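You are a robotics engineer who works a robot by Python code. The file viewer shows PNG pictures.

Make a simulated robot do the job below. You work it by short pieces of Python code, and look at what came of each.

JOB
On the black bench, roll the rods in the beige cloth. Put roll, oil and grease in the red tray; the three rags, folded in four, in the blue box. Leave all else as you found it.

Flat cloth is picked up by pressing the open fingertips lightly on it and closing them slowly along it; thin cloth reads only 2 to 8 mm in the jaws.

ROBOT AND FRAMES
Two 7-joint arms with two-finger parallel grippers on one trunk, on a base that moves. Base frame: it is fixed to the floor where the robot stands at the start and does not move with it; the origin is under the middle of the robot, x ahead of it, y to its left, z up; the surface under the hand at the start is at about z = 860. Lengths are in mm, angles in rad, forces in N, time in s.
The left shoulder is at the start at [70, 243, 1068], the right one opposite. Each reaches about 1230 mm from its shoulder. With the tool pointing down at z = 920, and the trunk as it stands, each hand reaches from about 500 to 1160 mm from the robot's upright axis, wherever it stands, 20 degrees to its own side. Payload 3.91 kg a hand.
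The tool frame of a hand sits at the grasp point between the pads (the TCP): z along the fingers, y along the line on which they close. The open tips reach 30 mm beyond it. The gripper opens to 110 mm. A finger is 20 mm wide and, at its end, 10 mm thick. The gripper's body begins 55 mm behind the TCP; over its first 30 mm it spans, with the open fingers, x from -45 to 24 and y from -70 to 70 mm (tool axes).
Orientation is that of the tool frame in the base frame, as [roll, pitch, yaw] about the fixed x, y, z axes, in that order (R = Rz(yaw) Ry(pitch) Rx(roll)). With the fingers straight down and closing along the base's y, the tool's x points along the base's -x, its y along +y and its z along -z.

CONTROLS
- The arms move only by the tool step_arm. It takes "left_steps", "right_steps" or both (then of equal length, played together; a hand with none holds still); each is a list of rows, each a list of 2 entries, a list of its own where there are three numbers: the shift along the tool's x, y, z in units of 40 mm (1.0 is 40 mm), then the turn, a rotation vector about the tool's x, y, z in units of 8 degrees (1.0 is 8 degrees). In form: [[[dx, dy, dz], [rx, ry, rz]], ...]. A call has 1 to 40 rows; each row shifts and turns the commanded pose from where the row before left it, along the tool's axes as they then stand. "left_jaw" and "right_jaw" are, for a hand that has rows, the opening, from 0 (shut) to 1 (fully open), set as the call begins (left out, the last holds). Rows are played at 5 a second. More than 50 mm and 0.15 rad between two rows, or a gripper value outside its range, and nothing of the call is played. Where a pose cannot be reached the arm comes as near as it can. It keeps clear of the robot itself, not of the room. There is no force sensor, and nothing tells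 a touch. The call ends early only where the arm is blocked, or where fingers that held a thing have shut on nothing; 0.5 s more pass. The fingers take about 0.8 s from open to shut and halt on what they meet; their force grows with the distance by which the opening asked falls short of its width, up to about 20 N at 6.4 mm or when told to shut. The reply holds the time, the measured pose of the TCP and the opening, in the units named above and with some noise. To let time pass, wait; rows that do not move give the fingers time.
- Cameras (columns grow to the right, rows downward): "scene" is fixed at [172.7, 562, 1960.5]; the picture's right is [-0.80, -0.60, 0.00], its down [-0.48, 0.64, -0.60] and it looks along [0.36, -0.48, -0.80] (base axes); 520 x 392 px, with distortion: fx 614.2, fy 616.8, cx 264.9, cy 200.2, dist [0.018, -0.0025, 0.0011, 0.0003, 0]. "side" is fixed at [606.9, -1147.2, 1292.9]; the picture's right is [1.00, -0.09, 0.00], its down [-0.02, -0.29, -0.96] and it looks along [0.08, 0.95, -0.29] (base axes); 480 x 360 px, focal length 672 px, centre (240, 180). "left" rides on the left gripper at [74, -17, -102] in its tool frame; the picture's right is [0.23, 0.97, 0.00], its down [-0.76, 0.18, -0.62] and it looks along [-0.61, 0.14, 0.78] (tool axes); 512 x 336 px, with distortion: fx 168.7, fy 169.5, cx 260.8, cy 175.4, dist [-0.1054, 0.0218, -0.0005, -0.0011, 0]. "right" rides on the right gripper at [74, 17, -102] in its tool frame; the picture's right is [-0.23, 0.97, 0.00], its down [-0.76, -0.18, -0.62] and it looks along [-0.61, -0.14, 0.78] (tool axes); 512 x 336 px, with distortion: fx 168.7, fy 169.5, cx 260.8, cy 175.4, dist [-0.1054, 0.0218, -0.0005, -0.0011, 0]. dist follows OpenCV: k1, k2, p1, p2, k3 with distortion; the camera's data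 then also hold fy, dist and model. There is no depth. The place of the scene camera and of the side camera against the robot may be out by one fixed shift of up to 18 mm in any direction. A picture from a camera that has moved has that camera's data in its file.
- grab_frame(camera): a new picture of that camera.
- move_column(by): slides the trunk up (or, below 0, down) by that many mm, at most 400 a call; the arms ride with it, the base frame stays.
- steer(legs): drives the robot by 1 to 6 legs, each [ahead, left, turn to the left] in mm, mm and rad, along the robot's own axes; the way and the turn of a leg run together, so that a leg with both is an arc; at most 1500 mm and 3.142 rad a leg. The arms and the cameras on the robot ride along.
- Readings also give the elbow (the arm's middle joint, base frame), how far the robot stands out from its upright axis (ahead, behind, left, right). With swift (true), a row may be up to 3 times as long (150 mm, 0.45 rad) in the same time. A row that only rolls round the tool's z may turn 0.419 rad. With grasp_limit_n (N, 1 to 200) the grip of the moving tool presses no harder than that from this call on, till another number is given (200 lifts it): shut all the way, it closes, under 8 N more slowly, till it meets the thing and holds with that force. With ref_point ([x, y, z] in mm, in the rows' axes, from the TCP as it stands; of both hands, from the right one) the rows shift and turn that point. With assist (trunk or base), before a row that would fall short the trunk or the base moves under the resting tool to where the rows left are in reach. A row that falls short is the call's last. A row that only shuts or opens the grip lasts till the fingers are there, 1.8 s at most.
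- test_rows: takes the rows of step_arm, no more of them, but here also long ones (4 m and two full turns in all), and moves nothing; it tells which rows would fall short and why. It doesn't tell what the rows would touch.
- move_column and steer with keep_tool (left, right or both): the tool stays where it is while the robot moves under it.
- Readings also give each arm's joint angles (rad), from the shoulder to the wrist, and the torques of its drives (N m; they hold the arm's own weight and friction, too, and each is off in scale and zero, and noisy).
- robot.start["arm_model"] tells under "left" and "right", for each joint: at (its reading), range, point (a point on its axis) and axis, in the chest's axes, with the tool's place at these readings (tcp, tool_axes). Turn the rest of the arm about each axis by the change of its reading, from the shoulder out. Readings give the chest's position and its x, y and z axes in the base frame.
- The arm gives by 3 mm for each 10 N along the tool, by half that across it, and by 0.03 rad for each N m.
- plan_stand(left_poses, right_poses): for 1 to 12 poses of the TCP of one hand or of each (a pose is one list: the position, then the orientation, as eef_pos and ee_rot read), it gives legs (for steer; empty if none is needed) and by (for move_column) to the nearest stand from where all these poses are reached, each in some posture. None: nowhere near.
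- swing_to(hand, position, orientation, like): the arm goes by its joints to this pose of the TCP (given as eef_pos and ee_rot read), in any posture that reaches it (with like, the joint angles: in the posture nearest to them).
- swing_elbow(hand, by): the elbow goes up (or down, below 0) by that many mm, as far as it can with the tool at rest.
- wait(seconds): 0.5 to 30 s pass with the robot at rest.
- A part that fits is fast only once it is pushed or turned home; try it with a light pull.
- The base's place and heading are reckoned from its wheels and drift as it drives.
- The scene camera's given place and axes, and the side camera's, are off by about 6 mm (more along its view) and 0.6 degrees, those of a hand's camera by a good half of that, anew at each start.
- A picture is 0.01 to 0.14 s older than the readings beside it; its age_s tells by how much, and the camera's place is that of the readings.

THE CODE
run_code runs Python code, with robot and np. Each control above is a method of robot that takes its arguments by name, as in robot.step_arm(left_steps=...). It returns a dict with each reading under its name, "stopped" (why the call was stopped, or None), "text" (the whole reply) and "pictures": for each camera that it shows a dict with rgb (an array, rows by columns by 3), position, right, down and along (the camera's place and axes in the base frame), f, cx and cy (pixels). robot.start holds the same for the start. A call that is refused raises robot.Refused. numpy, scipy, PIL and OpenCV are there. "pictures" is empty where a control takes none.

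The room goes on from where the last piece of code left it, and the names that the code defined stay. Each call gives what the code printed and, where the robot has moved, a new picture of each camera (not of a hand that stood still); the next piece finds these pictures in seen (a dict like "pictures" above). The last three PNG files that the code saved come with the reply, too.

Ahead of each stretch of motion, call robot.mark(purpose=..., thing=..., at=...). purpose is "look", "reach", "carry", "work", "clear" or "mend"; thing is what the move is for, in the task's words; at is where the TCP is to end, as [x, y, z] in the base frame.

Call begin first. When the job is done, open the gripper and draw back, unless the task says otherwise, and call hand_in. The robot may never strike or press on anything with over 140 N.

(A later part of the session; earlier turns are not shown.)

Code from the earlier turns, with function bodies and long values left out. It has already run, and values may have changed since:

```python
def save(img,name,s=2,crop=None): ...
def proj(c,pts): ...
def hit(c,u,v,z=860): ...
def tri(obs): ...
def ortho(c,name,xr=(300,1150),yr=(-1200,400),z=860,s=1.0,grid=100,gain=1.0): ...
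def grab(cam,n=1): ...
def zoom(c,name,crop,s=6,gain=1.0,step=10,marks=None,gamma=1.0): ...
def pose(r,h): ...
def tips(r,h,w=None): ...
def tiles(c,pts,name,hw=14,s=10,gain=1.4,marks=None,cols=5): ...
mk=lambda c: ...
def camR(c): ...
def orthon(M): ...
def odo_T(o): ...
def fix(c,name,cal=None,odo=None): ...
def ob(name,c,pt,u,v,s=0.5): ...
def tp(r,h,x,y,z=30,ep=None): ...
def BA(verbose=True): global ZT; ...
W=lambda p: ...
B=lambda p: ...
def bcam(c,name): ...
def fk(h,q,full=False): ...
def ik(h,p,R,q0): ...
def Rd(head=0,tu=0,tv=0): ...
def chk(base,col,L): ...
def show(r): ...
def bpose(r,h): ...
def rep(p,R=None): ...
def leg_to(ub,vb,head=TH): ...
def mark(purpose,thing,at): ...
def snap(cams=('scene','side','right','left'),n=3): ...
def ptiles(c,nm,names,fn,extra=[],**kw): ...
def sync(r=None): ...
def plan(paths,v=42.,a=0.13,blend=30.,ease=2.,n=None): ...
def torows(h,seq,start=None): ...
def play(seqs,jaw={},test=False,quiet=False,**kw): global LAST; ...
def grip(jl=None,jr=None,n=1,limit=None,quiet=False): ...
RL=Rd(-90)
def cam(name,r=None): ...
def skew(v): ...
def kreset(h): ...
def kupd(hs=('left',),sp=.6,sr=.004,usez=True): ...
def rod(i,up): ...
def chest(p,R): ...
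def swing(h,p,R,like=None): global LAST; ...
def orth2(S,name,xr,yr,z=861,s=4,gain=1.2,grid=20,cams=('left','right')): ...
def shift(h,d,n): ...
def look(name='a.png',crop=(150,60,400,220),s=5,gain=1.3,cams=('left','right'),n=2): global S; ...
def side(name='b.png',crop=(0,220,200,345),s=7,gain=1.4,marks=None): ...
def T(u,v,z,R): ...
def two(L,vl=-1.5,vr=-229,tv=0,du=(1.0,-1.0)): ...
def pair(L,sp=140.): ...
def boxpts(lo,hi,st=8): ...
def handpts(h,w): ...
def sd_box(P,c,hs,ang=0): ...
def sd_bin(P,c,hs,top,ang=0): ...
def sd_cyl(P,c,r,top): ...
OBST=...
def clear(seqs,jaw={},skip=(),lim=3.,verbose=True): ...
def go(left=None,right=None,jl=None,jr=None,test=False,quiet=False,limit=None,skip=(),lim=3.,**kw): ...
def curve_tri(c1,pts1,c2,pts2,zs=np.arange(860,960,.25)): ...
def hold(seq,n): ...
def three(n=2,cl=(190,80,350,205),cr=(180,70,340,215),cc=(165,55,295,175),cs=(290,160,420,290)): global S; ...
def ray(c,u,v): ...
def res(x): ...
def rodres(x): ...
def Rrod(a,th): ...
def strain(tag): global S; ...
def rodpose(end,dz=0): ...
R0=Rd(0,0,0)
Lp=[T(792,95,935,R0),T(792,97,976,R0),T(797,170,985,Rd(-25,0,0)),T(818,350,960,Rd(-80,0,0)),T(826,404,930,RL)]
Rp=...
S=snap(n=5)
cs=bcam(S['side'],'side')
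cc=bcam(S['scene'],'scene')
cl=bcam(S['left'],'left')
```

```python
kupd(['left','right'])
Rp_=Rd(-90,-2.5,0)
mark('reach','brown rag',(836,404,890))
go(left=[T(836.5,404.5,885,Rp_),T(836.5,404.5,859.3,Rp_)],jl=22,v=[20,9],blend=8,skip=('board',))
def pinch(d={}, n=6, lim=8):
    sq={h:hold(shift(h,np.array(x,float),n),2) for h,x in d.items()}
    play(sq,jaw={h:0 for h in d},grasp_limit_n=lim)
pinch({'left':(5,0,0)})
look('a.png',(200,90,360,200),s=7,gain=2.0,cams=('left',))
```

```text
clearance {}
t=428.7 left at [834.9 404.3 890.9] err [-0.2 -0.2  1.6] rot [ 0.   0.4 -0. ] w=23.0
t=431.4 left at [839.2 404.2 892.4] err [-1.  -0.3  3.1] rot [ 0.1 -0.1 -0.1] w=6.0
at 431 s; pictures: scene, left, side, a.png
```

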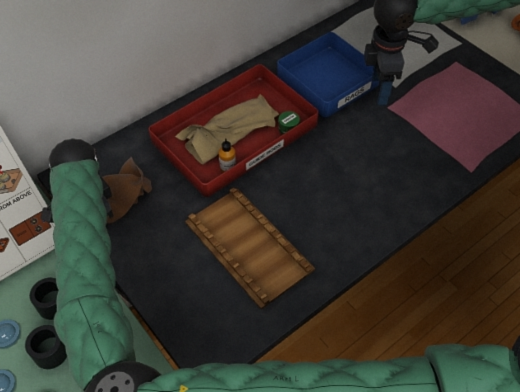

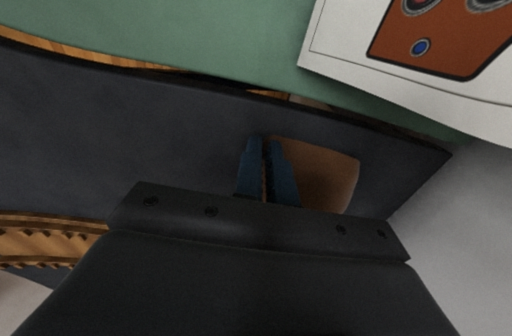

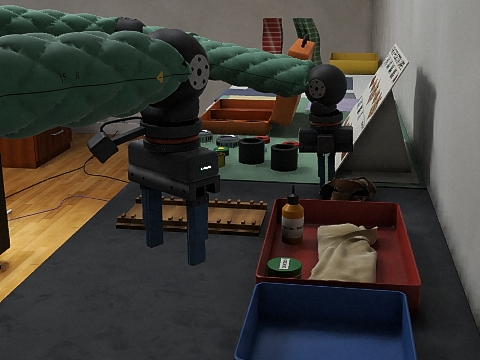

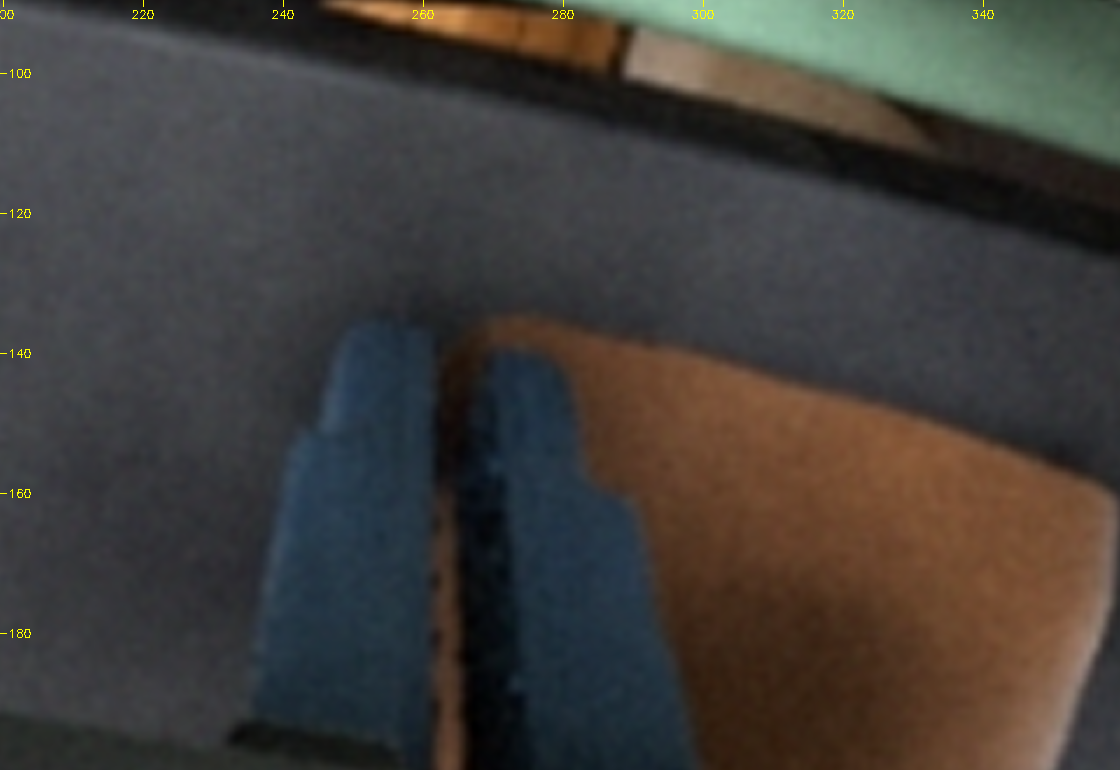

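```python
mark('carry','brown rag',(835,392,950))
go(left=[T(841,404,880,Rp_),T(838,395,920,RL)],jl=0,limit=200,v=[8,16],skip=('board',))
look('a.png',(200,90,360,200),s=7,gain=2.0,cams=('left',))
```

```text
clearance {}
t=433.5 left at [837.4 395.5 950.1] err [-0.6  0.5  0.1] rot [-0.   0.3  0. ] w=2.0
at 434 s; pictures: scene, left, side, a.png
```

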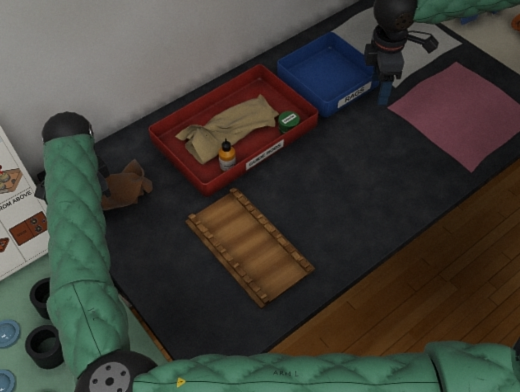

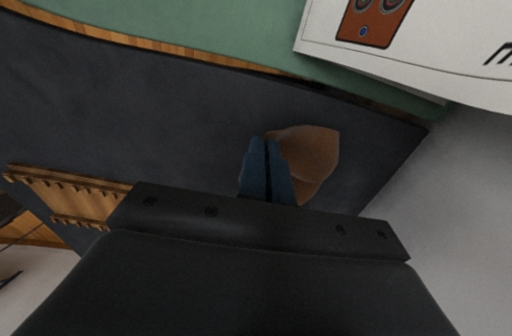

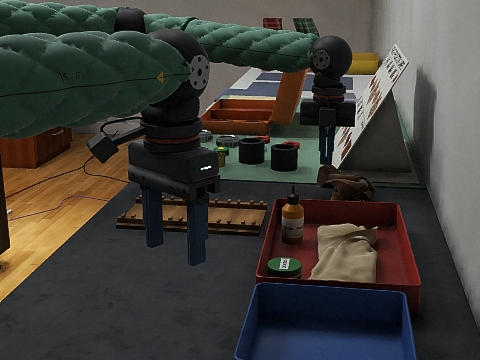

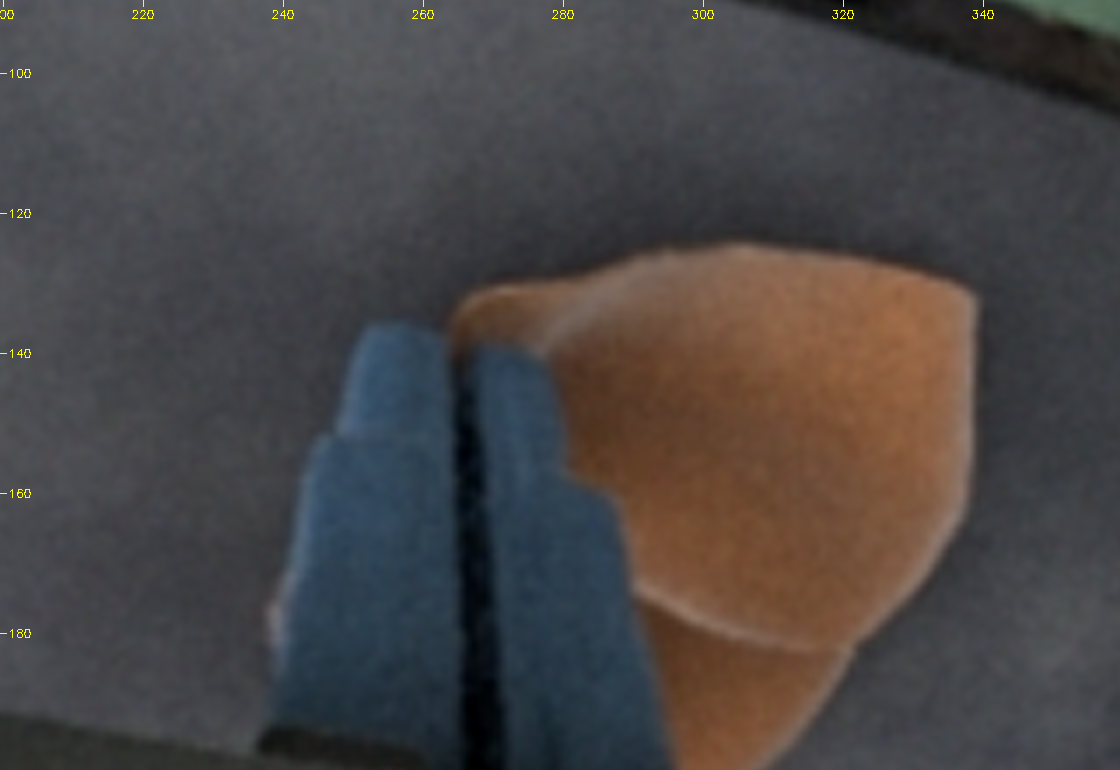

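```python
mark('carry','brown rag',(590,10,1310))
Lp=[T(835,360,1050,RL),T(790,345,1200,RL),T(690,300,1290,RL),T(610,140,1295,RL),T(590,10,1280,RL)]
go(left=Lp,v=40,blend=50,skip=('board',),test=True)
```

```text
clearance {}
21 rows: every row is in reach
at 434 s; pictures: scene, side
```

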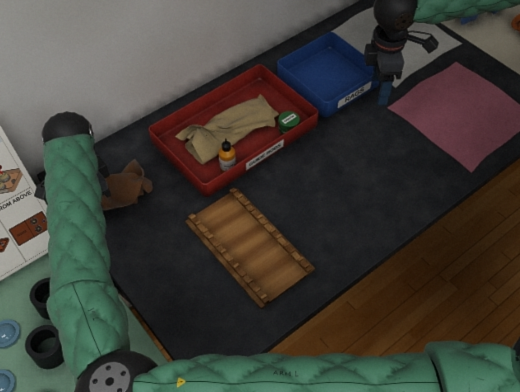

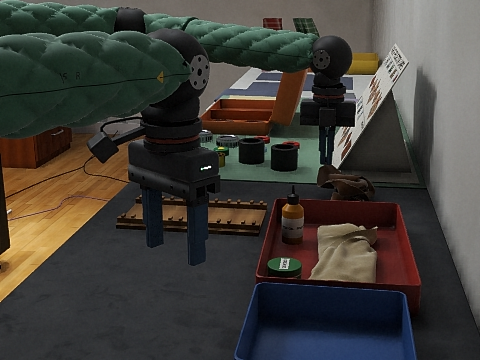

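```python
Lp=[T(835,360,1050,RL),T(790,345,1200,RL),T(690,300,1290,RL),T(625,140,1295,RL),T(610,20,1280,RL)]
Rp=[T(670,-250,985,Rd(60,0,-5)),T(640,-245,995,Rd(70,0,-18)),T(610,-235,1005,Rd(80,0,-32)),T(570,-220,1015,Rd(88,0,-45)),T(540,-200,1020,Rd(90,0,-55))]
go(left=Lp,right=Rp,jr=50,v=38,blend=50,skip=('board',),test=True)
go(left=Lp,right=Rp,jr=50,v=38,blend=50,skip=('board',))
S=snap(n=4)
cr=bcam(S['right'],'right'); cs=bcam(S['side'],'side'); cc=bcam(S['scene'],'scene'); cl=bcam(S['left'],'left')
zoom(cs,'b.png',(90,0,290,250),s=4.5,gain=1.8,gamma=0.8)
zoom(cr,'a.png',(130,20,400,220),s=4.5,gain=1.8,gamma=0.8)
```

```text
clearance {}
21 rows: every row is in reach
clearance {}
t=438.9 left at [ 609.8   19.7 1310.6] err [-0.2 -0.3  0.6] rot [0.2 0.3 0. ] w=2.0
t=438.9 right at [ 539.5 -224.2 1036.1] err [-0.5  0.3 -1.1] rot [ 0.1 -0.  -0.1] w=50.0
at 442 s; pictures: scene, right, left, side, b.png, a.png
```

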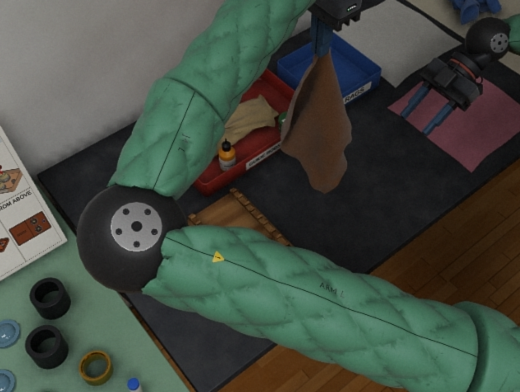

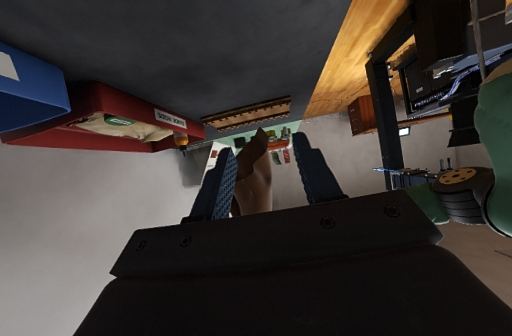

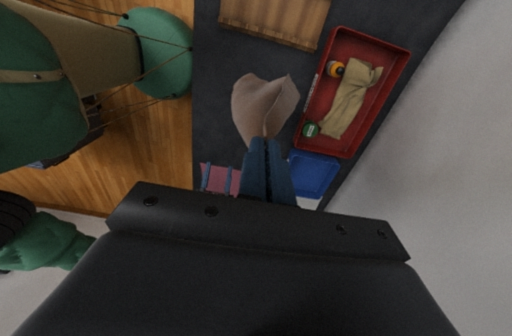

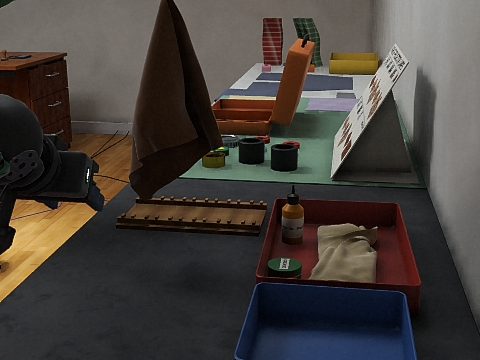

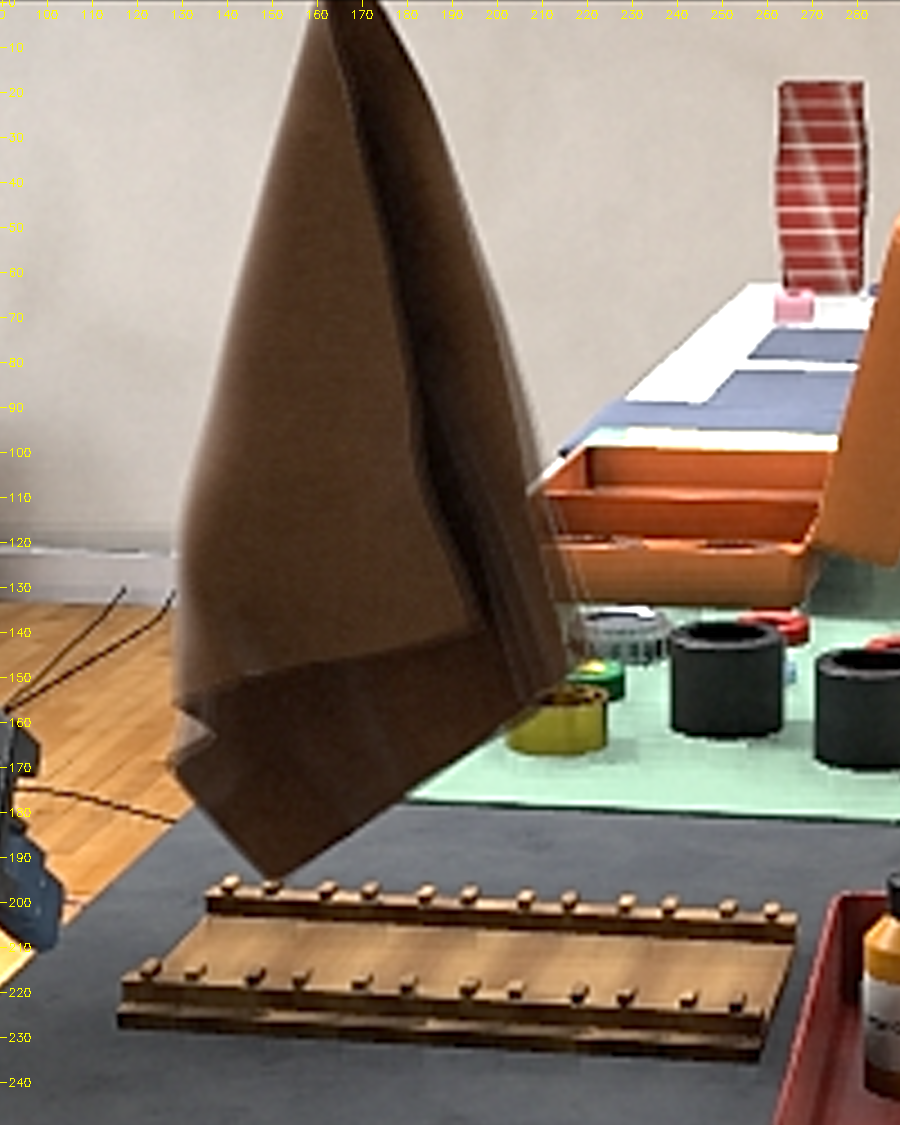

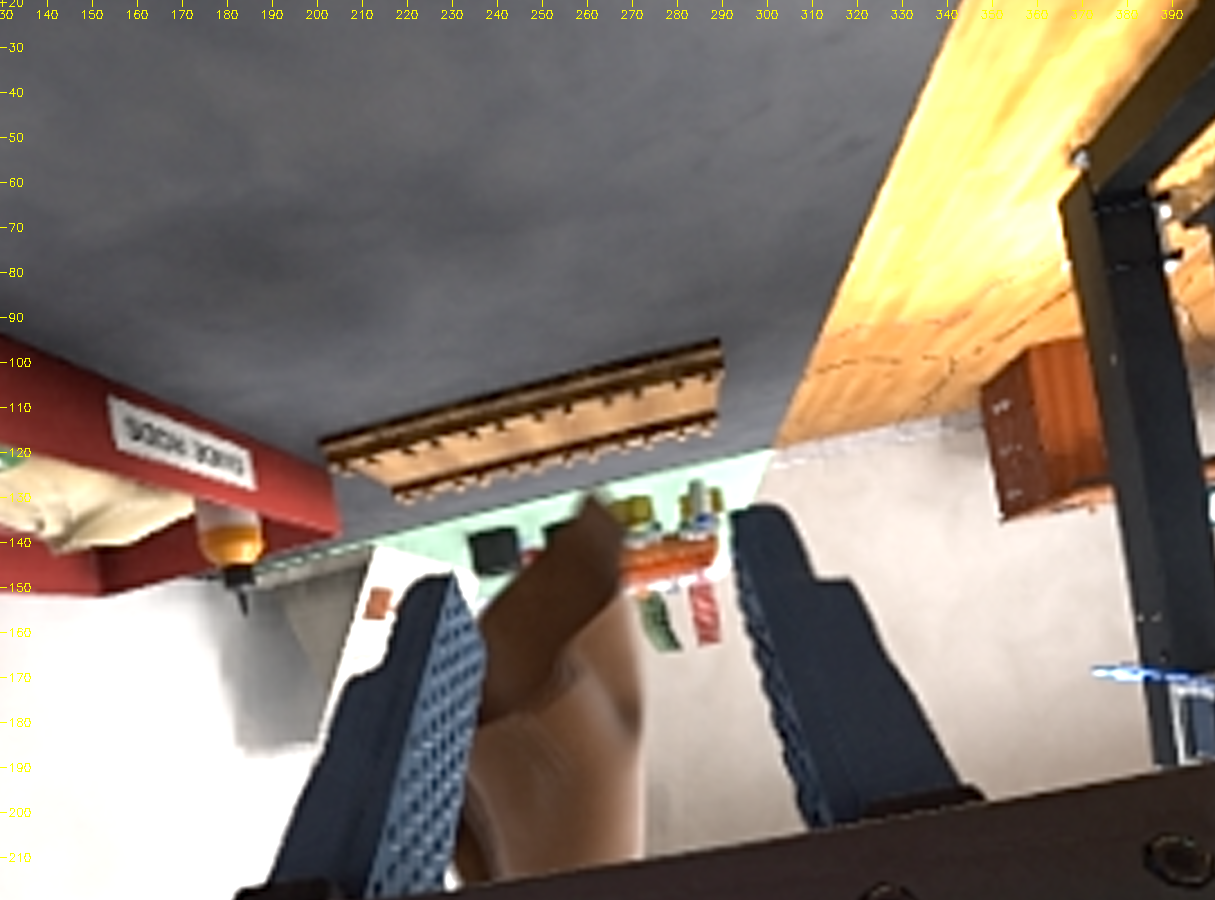

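```python
r=robot.wait(seconds=3)
S=snap(n=3)
cr=bcam(S['right'],'right'); cs=bcam(S['side'],'side'); cc=bcam(S['scene'],'scene'); cl=bcam(S['left'],'left')
zoom(cs,'b.png',(110,60,250,210),s=7,gain=2.6,gamma=0.75)
zoom(cr,'a.png',(210,120,310,220),s=10,gain=2.4,gamma=0.8)
zoom(cc,'c.png',(270,70,370,200),s=8,gain=2.2,gamma=0.8)
```

```text
at 448 s; pictures: scene, side, b.png, a.png, c.png
```

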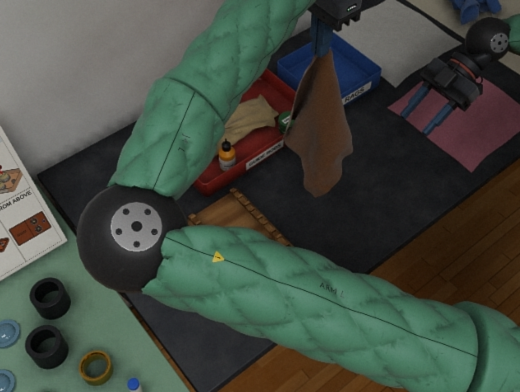

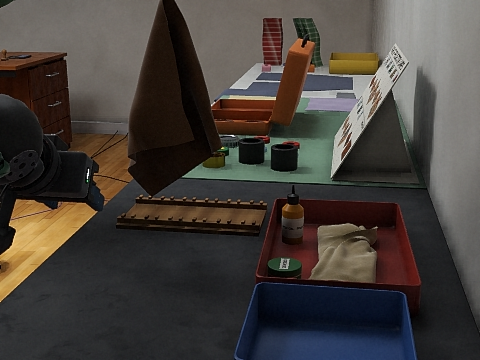

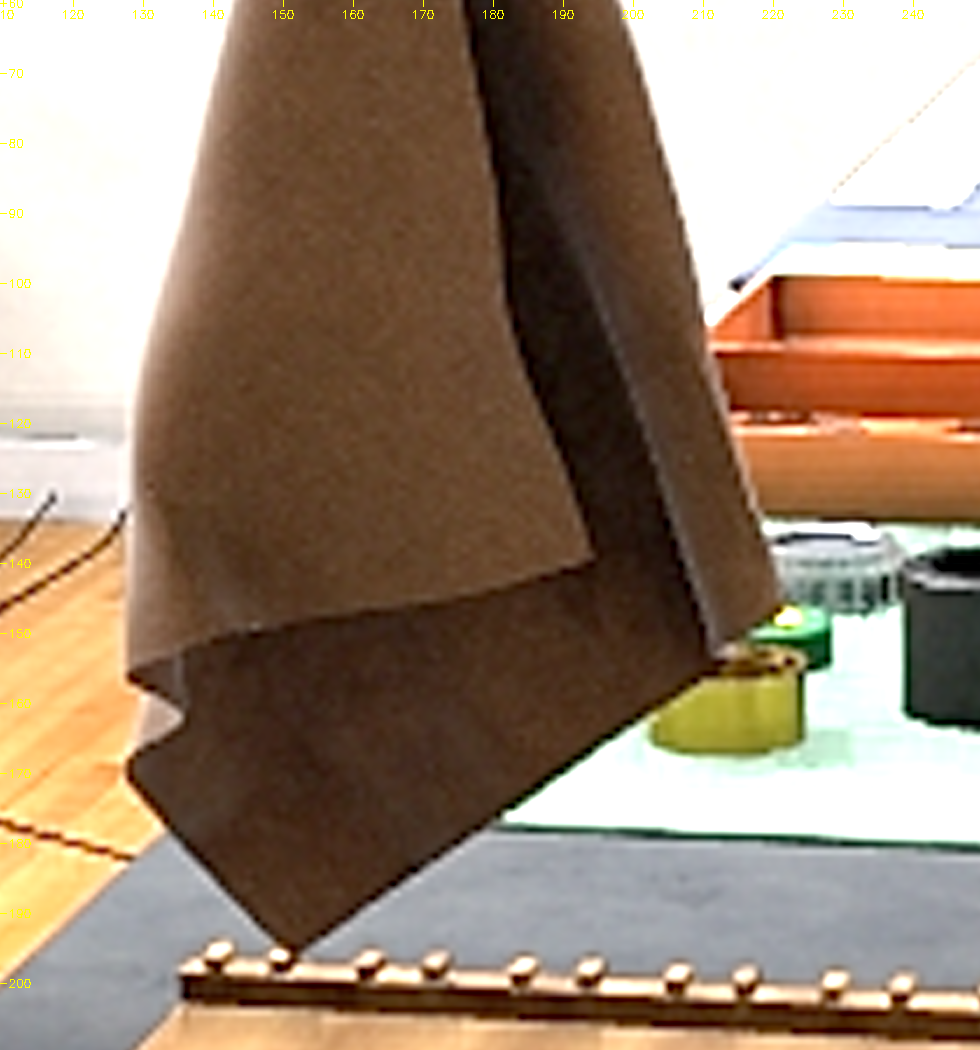

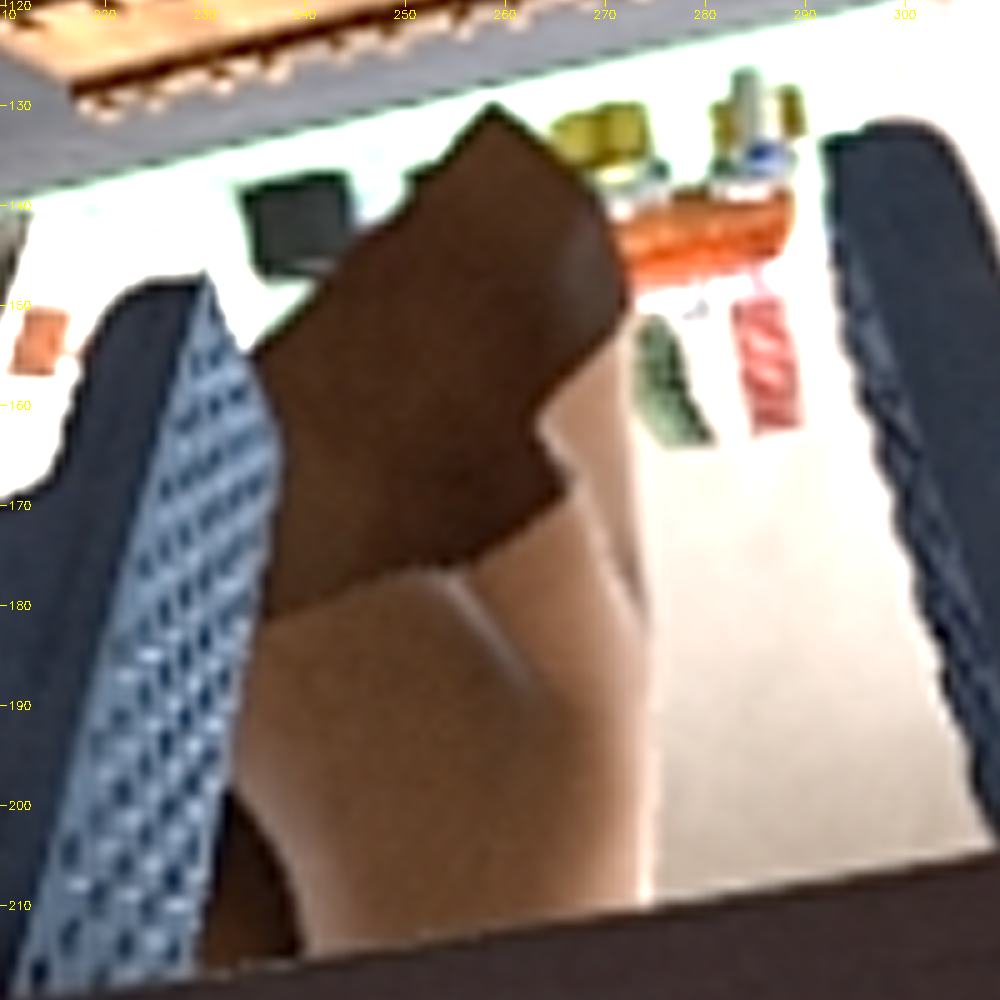

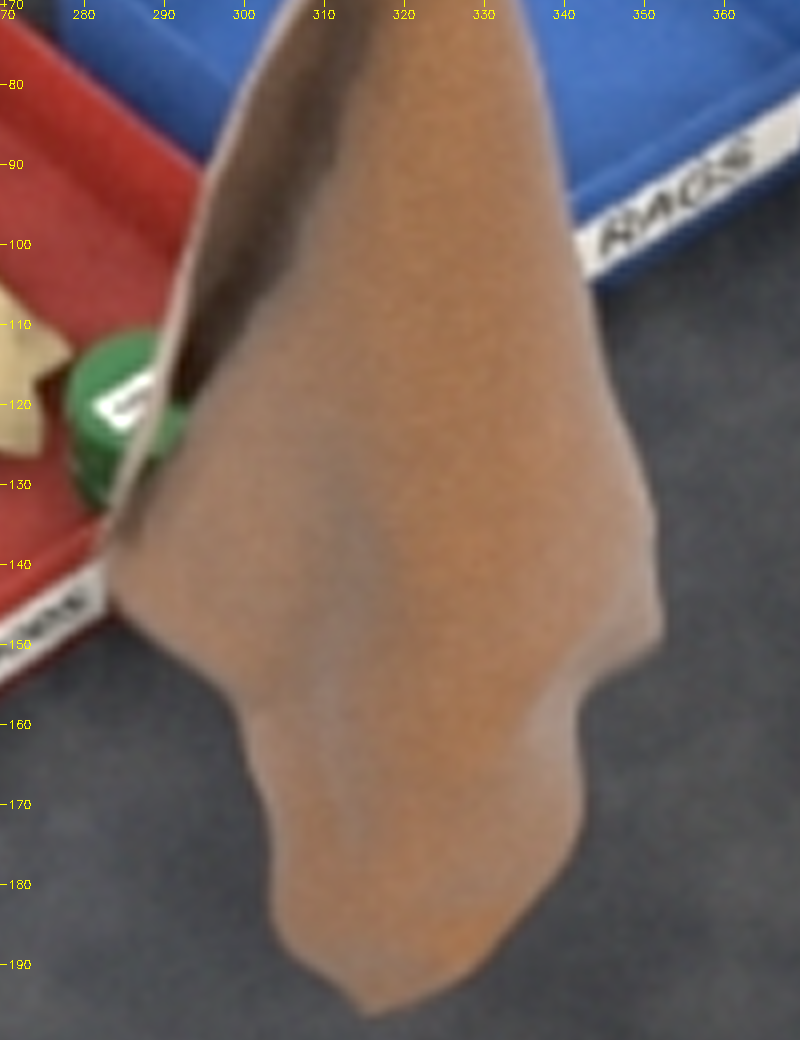

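```python
zoom(cl,'a.png',(220,60,320,160),s=10,gain=2.0,gamma=0.8)
print('bottom',tri([(cs,151.5,196),(cr,258.7,130),(cc,316,196)]))
for q in ((290,120),(293,122),(283,140)):
    print(q,tri([(cs,194.5,139.5),(cc,*q)]))
print('C3',tri([(cs,221.5,146),(cc,282.5,139)]), tri([(cs,211,153),(cc,283,145)]))
curve_tri(cs,[(194.5,139.5),(185,142),(175,145),(160,147.5),(145,150)],cr,[(222,190),(228,185),(236,181.5),(243,179),(251,176),(256,176),(266,169)])
```

```text
bottom (array([564.5,  39.1, 950.3]), [0.3255676355211444, 2.1596358385042254, 2.3191858411995216])
(290, 120) (array([ 659.1,   15.8, 1061.2]), [15.49535673084111, 15.495356730841035])
(293, 122) (array([ 656.4,   13.9, 1059.8]), [11.978816699054734, 11.978816699054843])
(283, 140) (array([ 644. ,   52.8, 1048.6]), [8.490133909775828, 8.490133909776109])
C3 (array([ 674.8,   44. , 1034. ]), [7.572306114229341, 7.572306114229144]) (array([ 662.1,   47.3, 1023.8]), [1.86309906708571, 1.863099067085812])
(194.5, 139.5) [555.1 399.6 959.8] 23.6
(185, 142) [540.3 374.5 959.8] 25.87
(175, 145) [525.9 345.7 959.8] 28.55
(160, 147.5) [500.8 320.5 959.8] 33.58
(145, 150) [476.4 296.  959.8] 39.37
at 448 s; pictures: a.png
```

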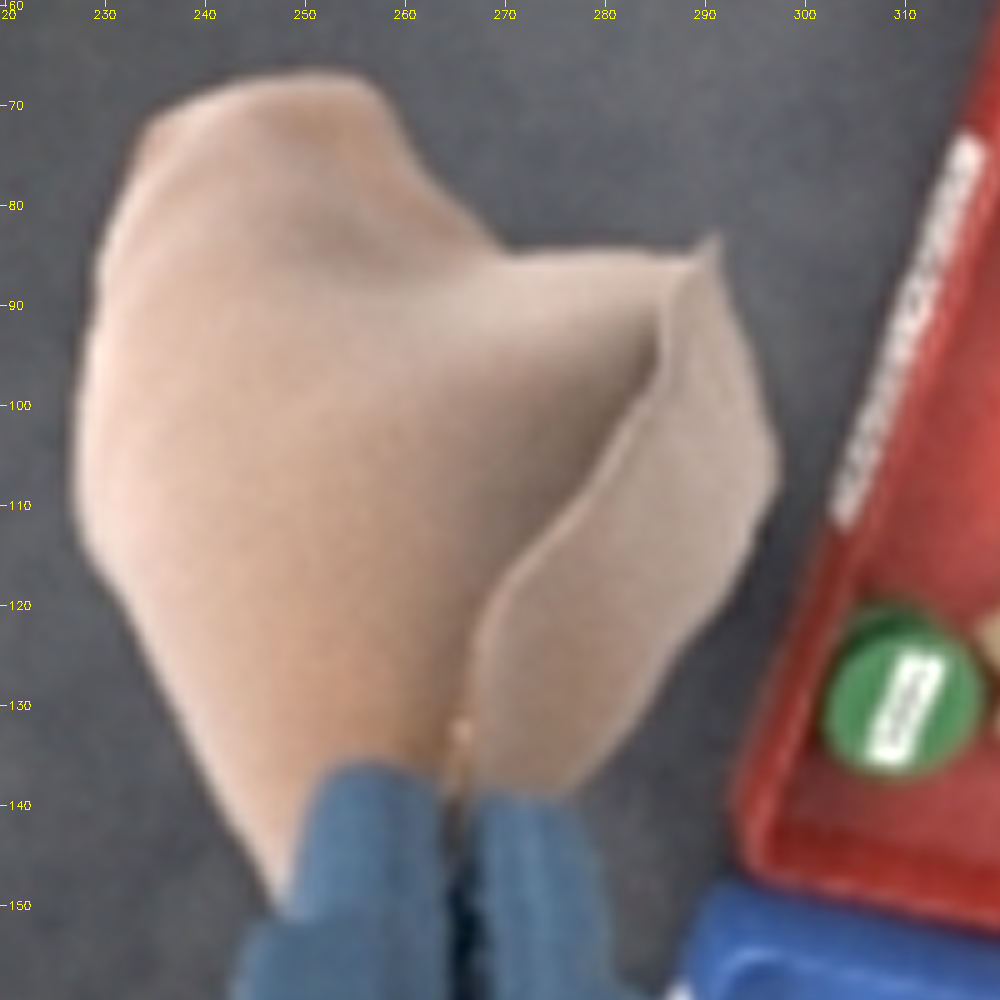

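```python
zs=np.arange(960,1120,0.25)
curve_tri(cs,[(194.5,139.5),(185,142),(175,145),(160,147.5),(145,150),(135,153),(128,156)],cr,[(222,188.5),(228,185),(236,181.5),(243,179),(251,176),(256,176),(266,169)],zs=zs)
print('edge')
curve_tri(cs,[(194.5,139.5),(190,127),(184,110),(181,95),(179,80)],cr,[(226,188),(229,194),(233,199),(237,204),(239,210),(240,214)],zs=np.arange(1000,1200,0.25))
print('C3',tri([(cs,221.5,146),(cl,297,106)]), tri([(cs,211,153),(cl,291,83),(cc,283,145)]))
```

```text
(194.5, 139.5) [ 650.8  -10.2 1060. ] 0.05
(185, 142) [ 636.7  -12.8 1056.2] 0.09
(175, 145) [ 623.1  -20.6 1053. ] 0.08
(160, 147.5) [ 600.8  -24.3 1049.2] 0.07
(145, 150) [ 581.7  -38.5 1048.2] 0.09
(135, 153) [ 565.7  -37.4 1042.8] 0.02
(128, 156) [ 557.1  -44.9 1039.8] 0.32
edge
(194.5, 139.5) [ 651.3  -12.3 1060.5] 1.44
(190, 127) [ 644.9  -12.5 1079.5] 0.15
(184, 110) [ 635.1   -7.4 1104. ] 0.15
(181, 95) [ 630.9   -6.3 1126.2] 1.95
(179, 80) [ 623.9   11.8 1145.8] 10.61
C3 (array([ 688. ,    8.5, 1046.6]), [0.5174493678063148, 0.5174493678061366]) (array([ 663.3,   46.1, 1023.7]), [1.4780759840238953, 1.603580889235326, 2.6668096738448517])
at 448 s; pictures: none, as the robot has not moved
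```

```python
def Rzy(z,y):
    z=np.array(z,float);z/=np.linalg.norm(z);y=np.array(y,float);y-=z*(y@z);y/=np.linalg.norm(y)
    return np.c_[np.cross(y,z),y,z]
Rg=Rzy((-0.49,0.74,-0.48),(-0.75,-0.63,-0.22))
zg=Rg[:,2]; tg=np.array([677,20.8,1049.])
mark('reach','brown rag',tuple(tg-30*zg))
Rp=[T(650,-150,1060,Rd(108,12,-56)),T(*(tg-90*zg),Rg),T(*(tg-30*zg),Rg)]
go(right=Rp,jr=32,v=[36,30,16],a=0.12,blend=25,test=True)
go(right=Rp,jr=32,v=[36,30,16],a=0.12,blend=25)
S=snap(n=2)
cr=bcam(S['right'],'right'); cs=bcam(S['side'],'side'); cc=bcam(S['scene'],'scene'); cl=bcam(S['left'],'left')
zoom(cr,'a.png',(190,90,340,220),s=7,gain=2.2,gamma=0.8)
zoom(cl,'b.png',(240,60,350,160),s=9,gain=2.0,gamma=0.8)
zoom(cc,'c.png',(250,70,370,200),s=7,gain=2.2,gamma=0.8)
```

```text
clearance {}
14 rows: every row is in reach
clearance {}
t=452.1 right at [ 706.   -23.5 1078.1] err [-0.1 -0.3  0.6] rot [ 0.1 -0.1 -0.1] w=32.0
at 453 s; pictures: scene, right, side, a.png, b.png, c.png
```

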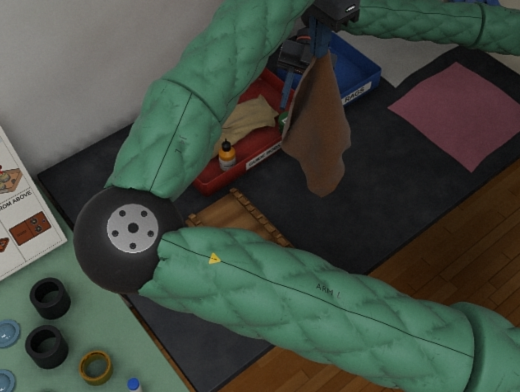

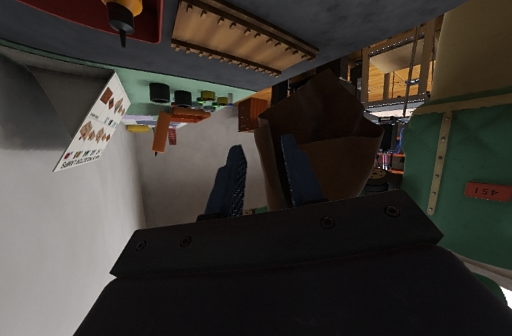

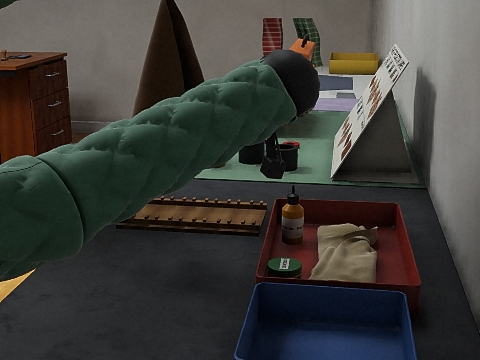

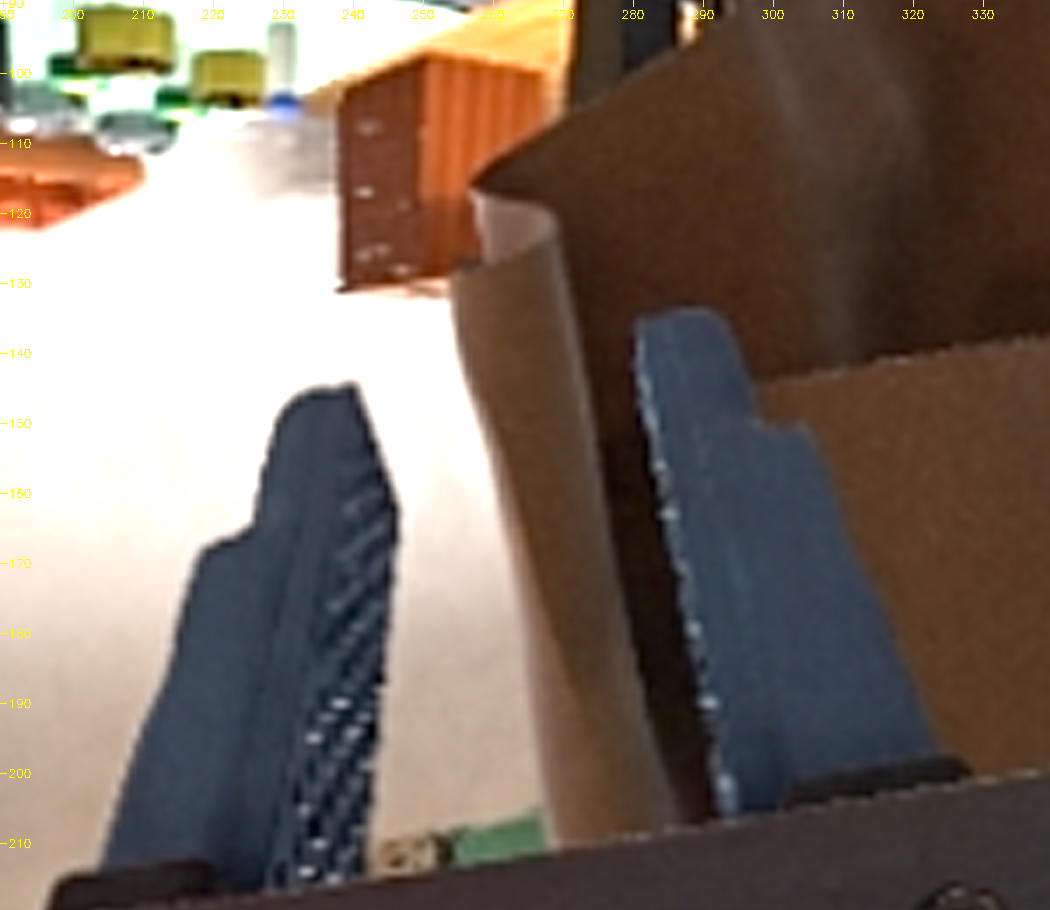

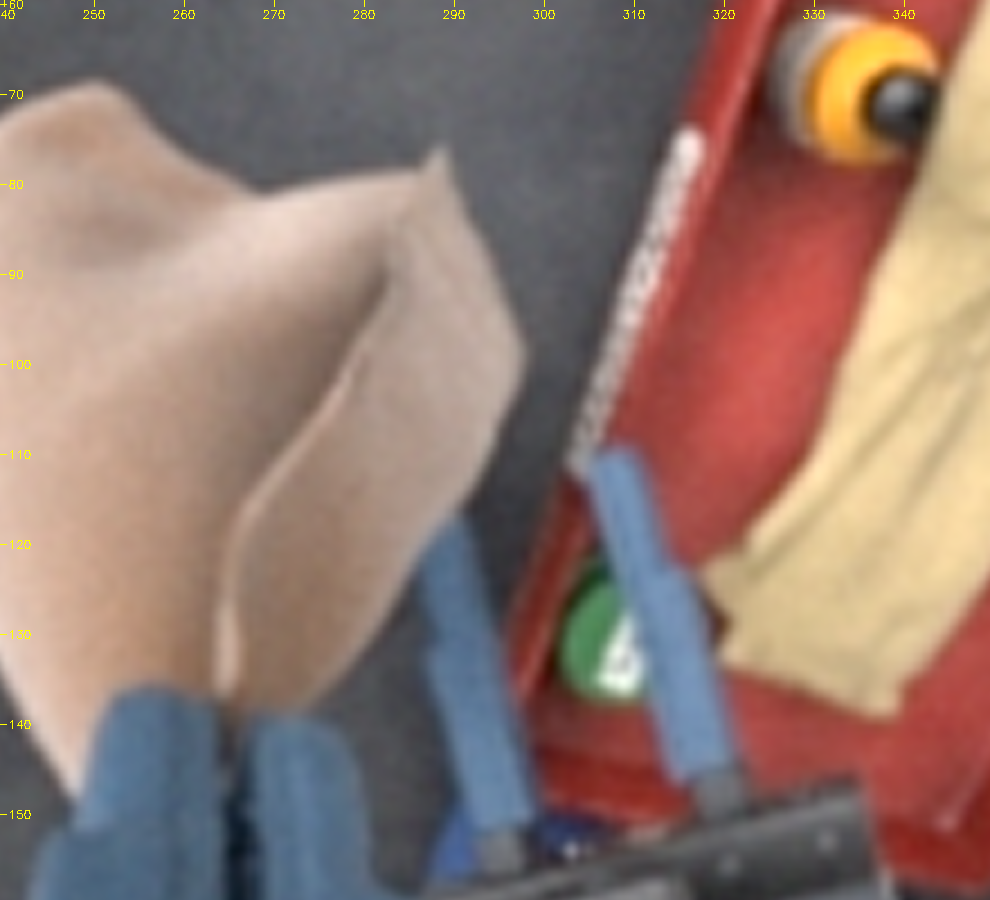

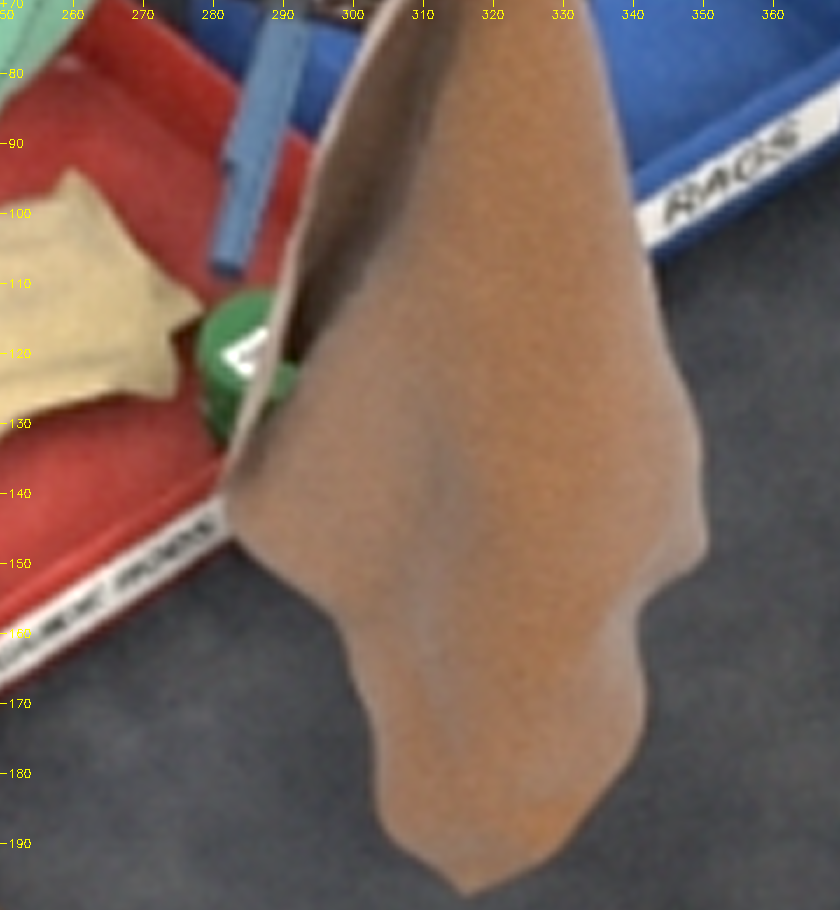

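```python
S=snap(n=3)
cr=bcam(S['right'],'right'); cs=bcam(S['side'],'side'); cc=bcam(S['scene'],'scene'); cl=bcam(S['left'],'left')
zoom(cr,'a.png',(235,100,305,170),s=14,gain=2.6,gamma=0.8)
zoom(cl,'b.png',(255,65,315,145),s=12,gain=1.8,gamma=0.9)
for a in ((254,129),(268,121),(257,116)):
    for b in ((298,99),(289,76),(286,80)):
        print(a,b,tri([(cr,*a),(cl,*b)]))
```

```text
(254, 129) (298, 99) (array([ 685.4,   24.4, 1044.7]), [0.2652705849338887, 0.26527058493401423])
(254, 129) (289, 76) (array([ 657.3,   62.9, 1040.2]), [3.9905545171022143, 3.99055451710212])
(254, 129) (286, 80) (array([ 656.9,   56.4, 1040.5]), [7.722709305327844, 7.722709305327738])
(268, 121) (298, 99) (array([ 681.3,   19. , 1037.7]), [6.870429106137243, 6.870429106136941])
(268, 121) (289, 76) (array([ 651.2,   57. , 1031.1]), [5.1040111158870864, 5.104011115887034])
(268, 121) (286, 80) (array([ 650.8,   50.7, 1031.4]), [1.0747158887311583, 1.0747158887310186])
(257, 116) (298, 99) (array([ 686.6,   21.1, 1033. ]), [1.7784339973589725, 1.778433997358856])
(257, 116) (289, 76) (array([ 657.7,   60.3, 1024.9]), [1.505360622619165, 1.5053606226191978])
(257, 116) (286, 80) (array([ 657.2,   53.6, 1025.5]), [5.4480050659851464, 5.4480050659851464])
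at 453 s; pictures: a.png, b.png
```

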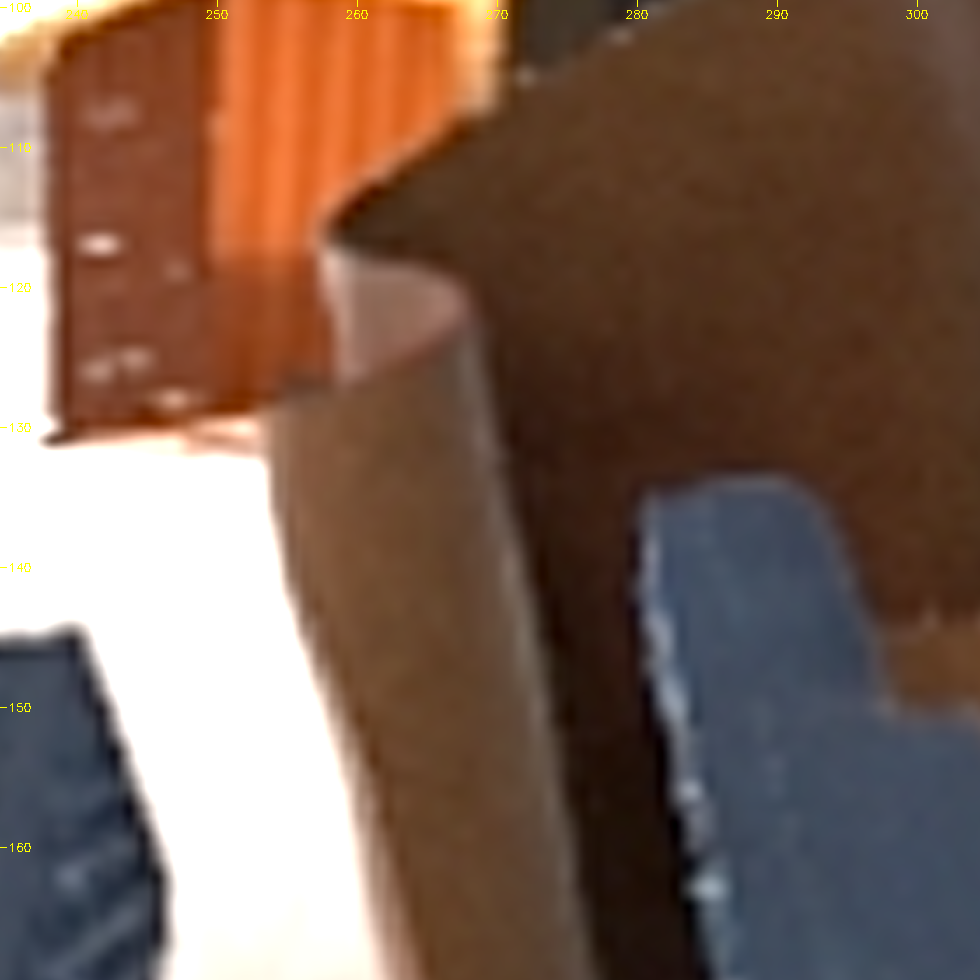

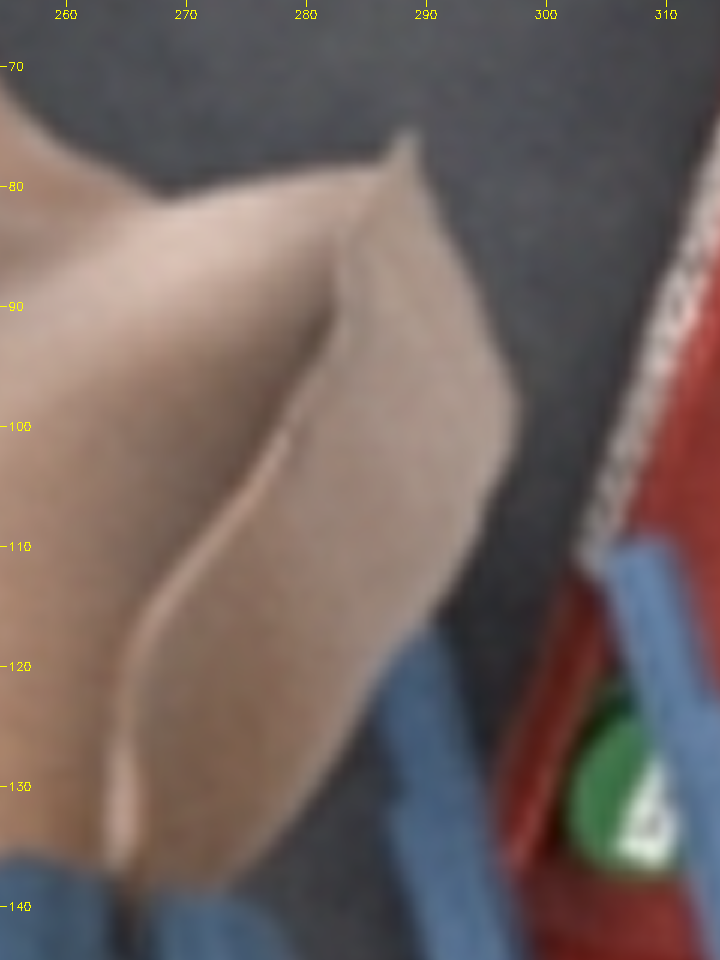

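```python
Rg=Rzy((-0.49,0.74,-0.40),(-0.83,-0.55,0)); zg=Rg[:,2]
tg=np.array([623.,-10,1066])
mark('reach','brown rag',tuple(tg-30*zg))
go(left=[T(610,20,1280,Rd(-98)),T(610,20,1280,Rd(-128))],right=[T(700,-30,1078,Rg),T(*(tg-68*zg),Rg)],jr=28,v=14,a=0.085,blend=15)
r=robot.wait(seconds=2)
S=snap(n=2)
cr=bcam(S['right'],'right'); cs=bcam(S['side'],'side'); cc=bcam(S['scene'],'scene'); cl=bcam(S['left'],'left')
zoom(cr,'a.png',(190,90,340,220),s=7,gain=2.2,gamma=0.8)
zoom(cl,'b.png',(210,50,350,160),s=8,gain=2.0,gamma=0.8)
zoom(cc,'c.png',(260,60,380,200),s=7,gain=2.2,gamma=0.8)
```

```text
clearance {}
t=456.7 left at [ 609.9   19.  1310.5] err [-0.1 -1.   0.5] rot [ 0.   0.2 -0. ] w=1.8
t=456.7 right at [ 672.   -84.2 1106.2] err [-0.3  0.3 -0.1] rot [-0.   0.  -0.1] w=28.0
at 459 s; pictures: scene, right, left, side, a.png, b.png, c.png
```

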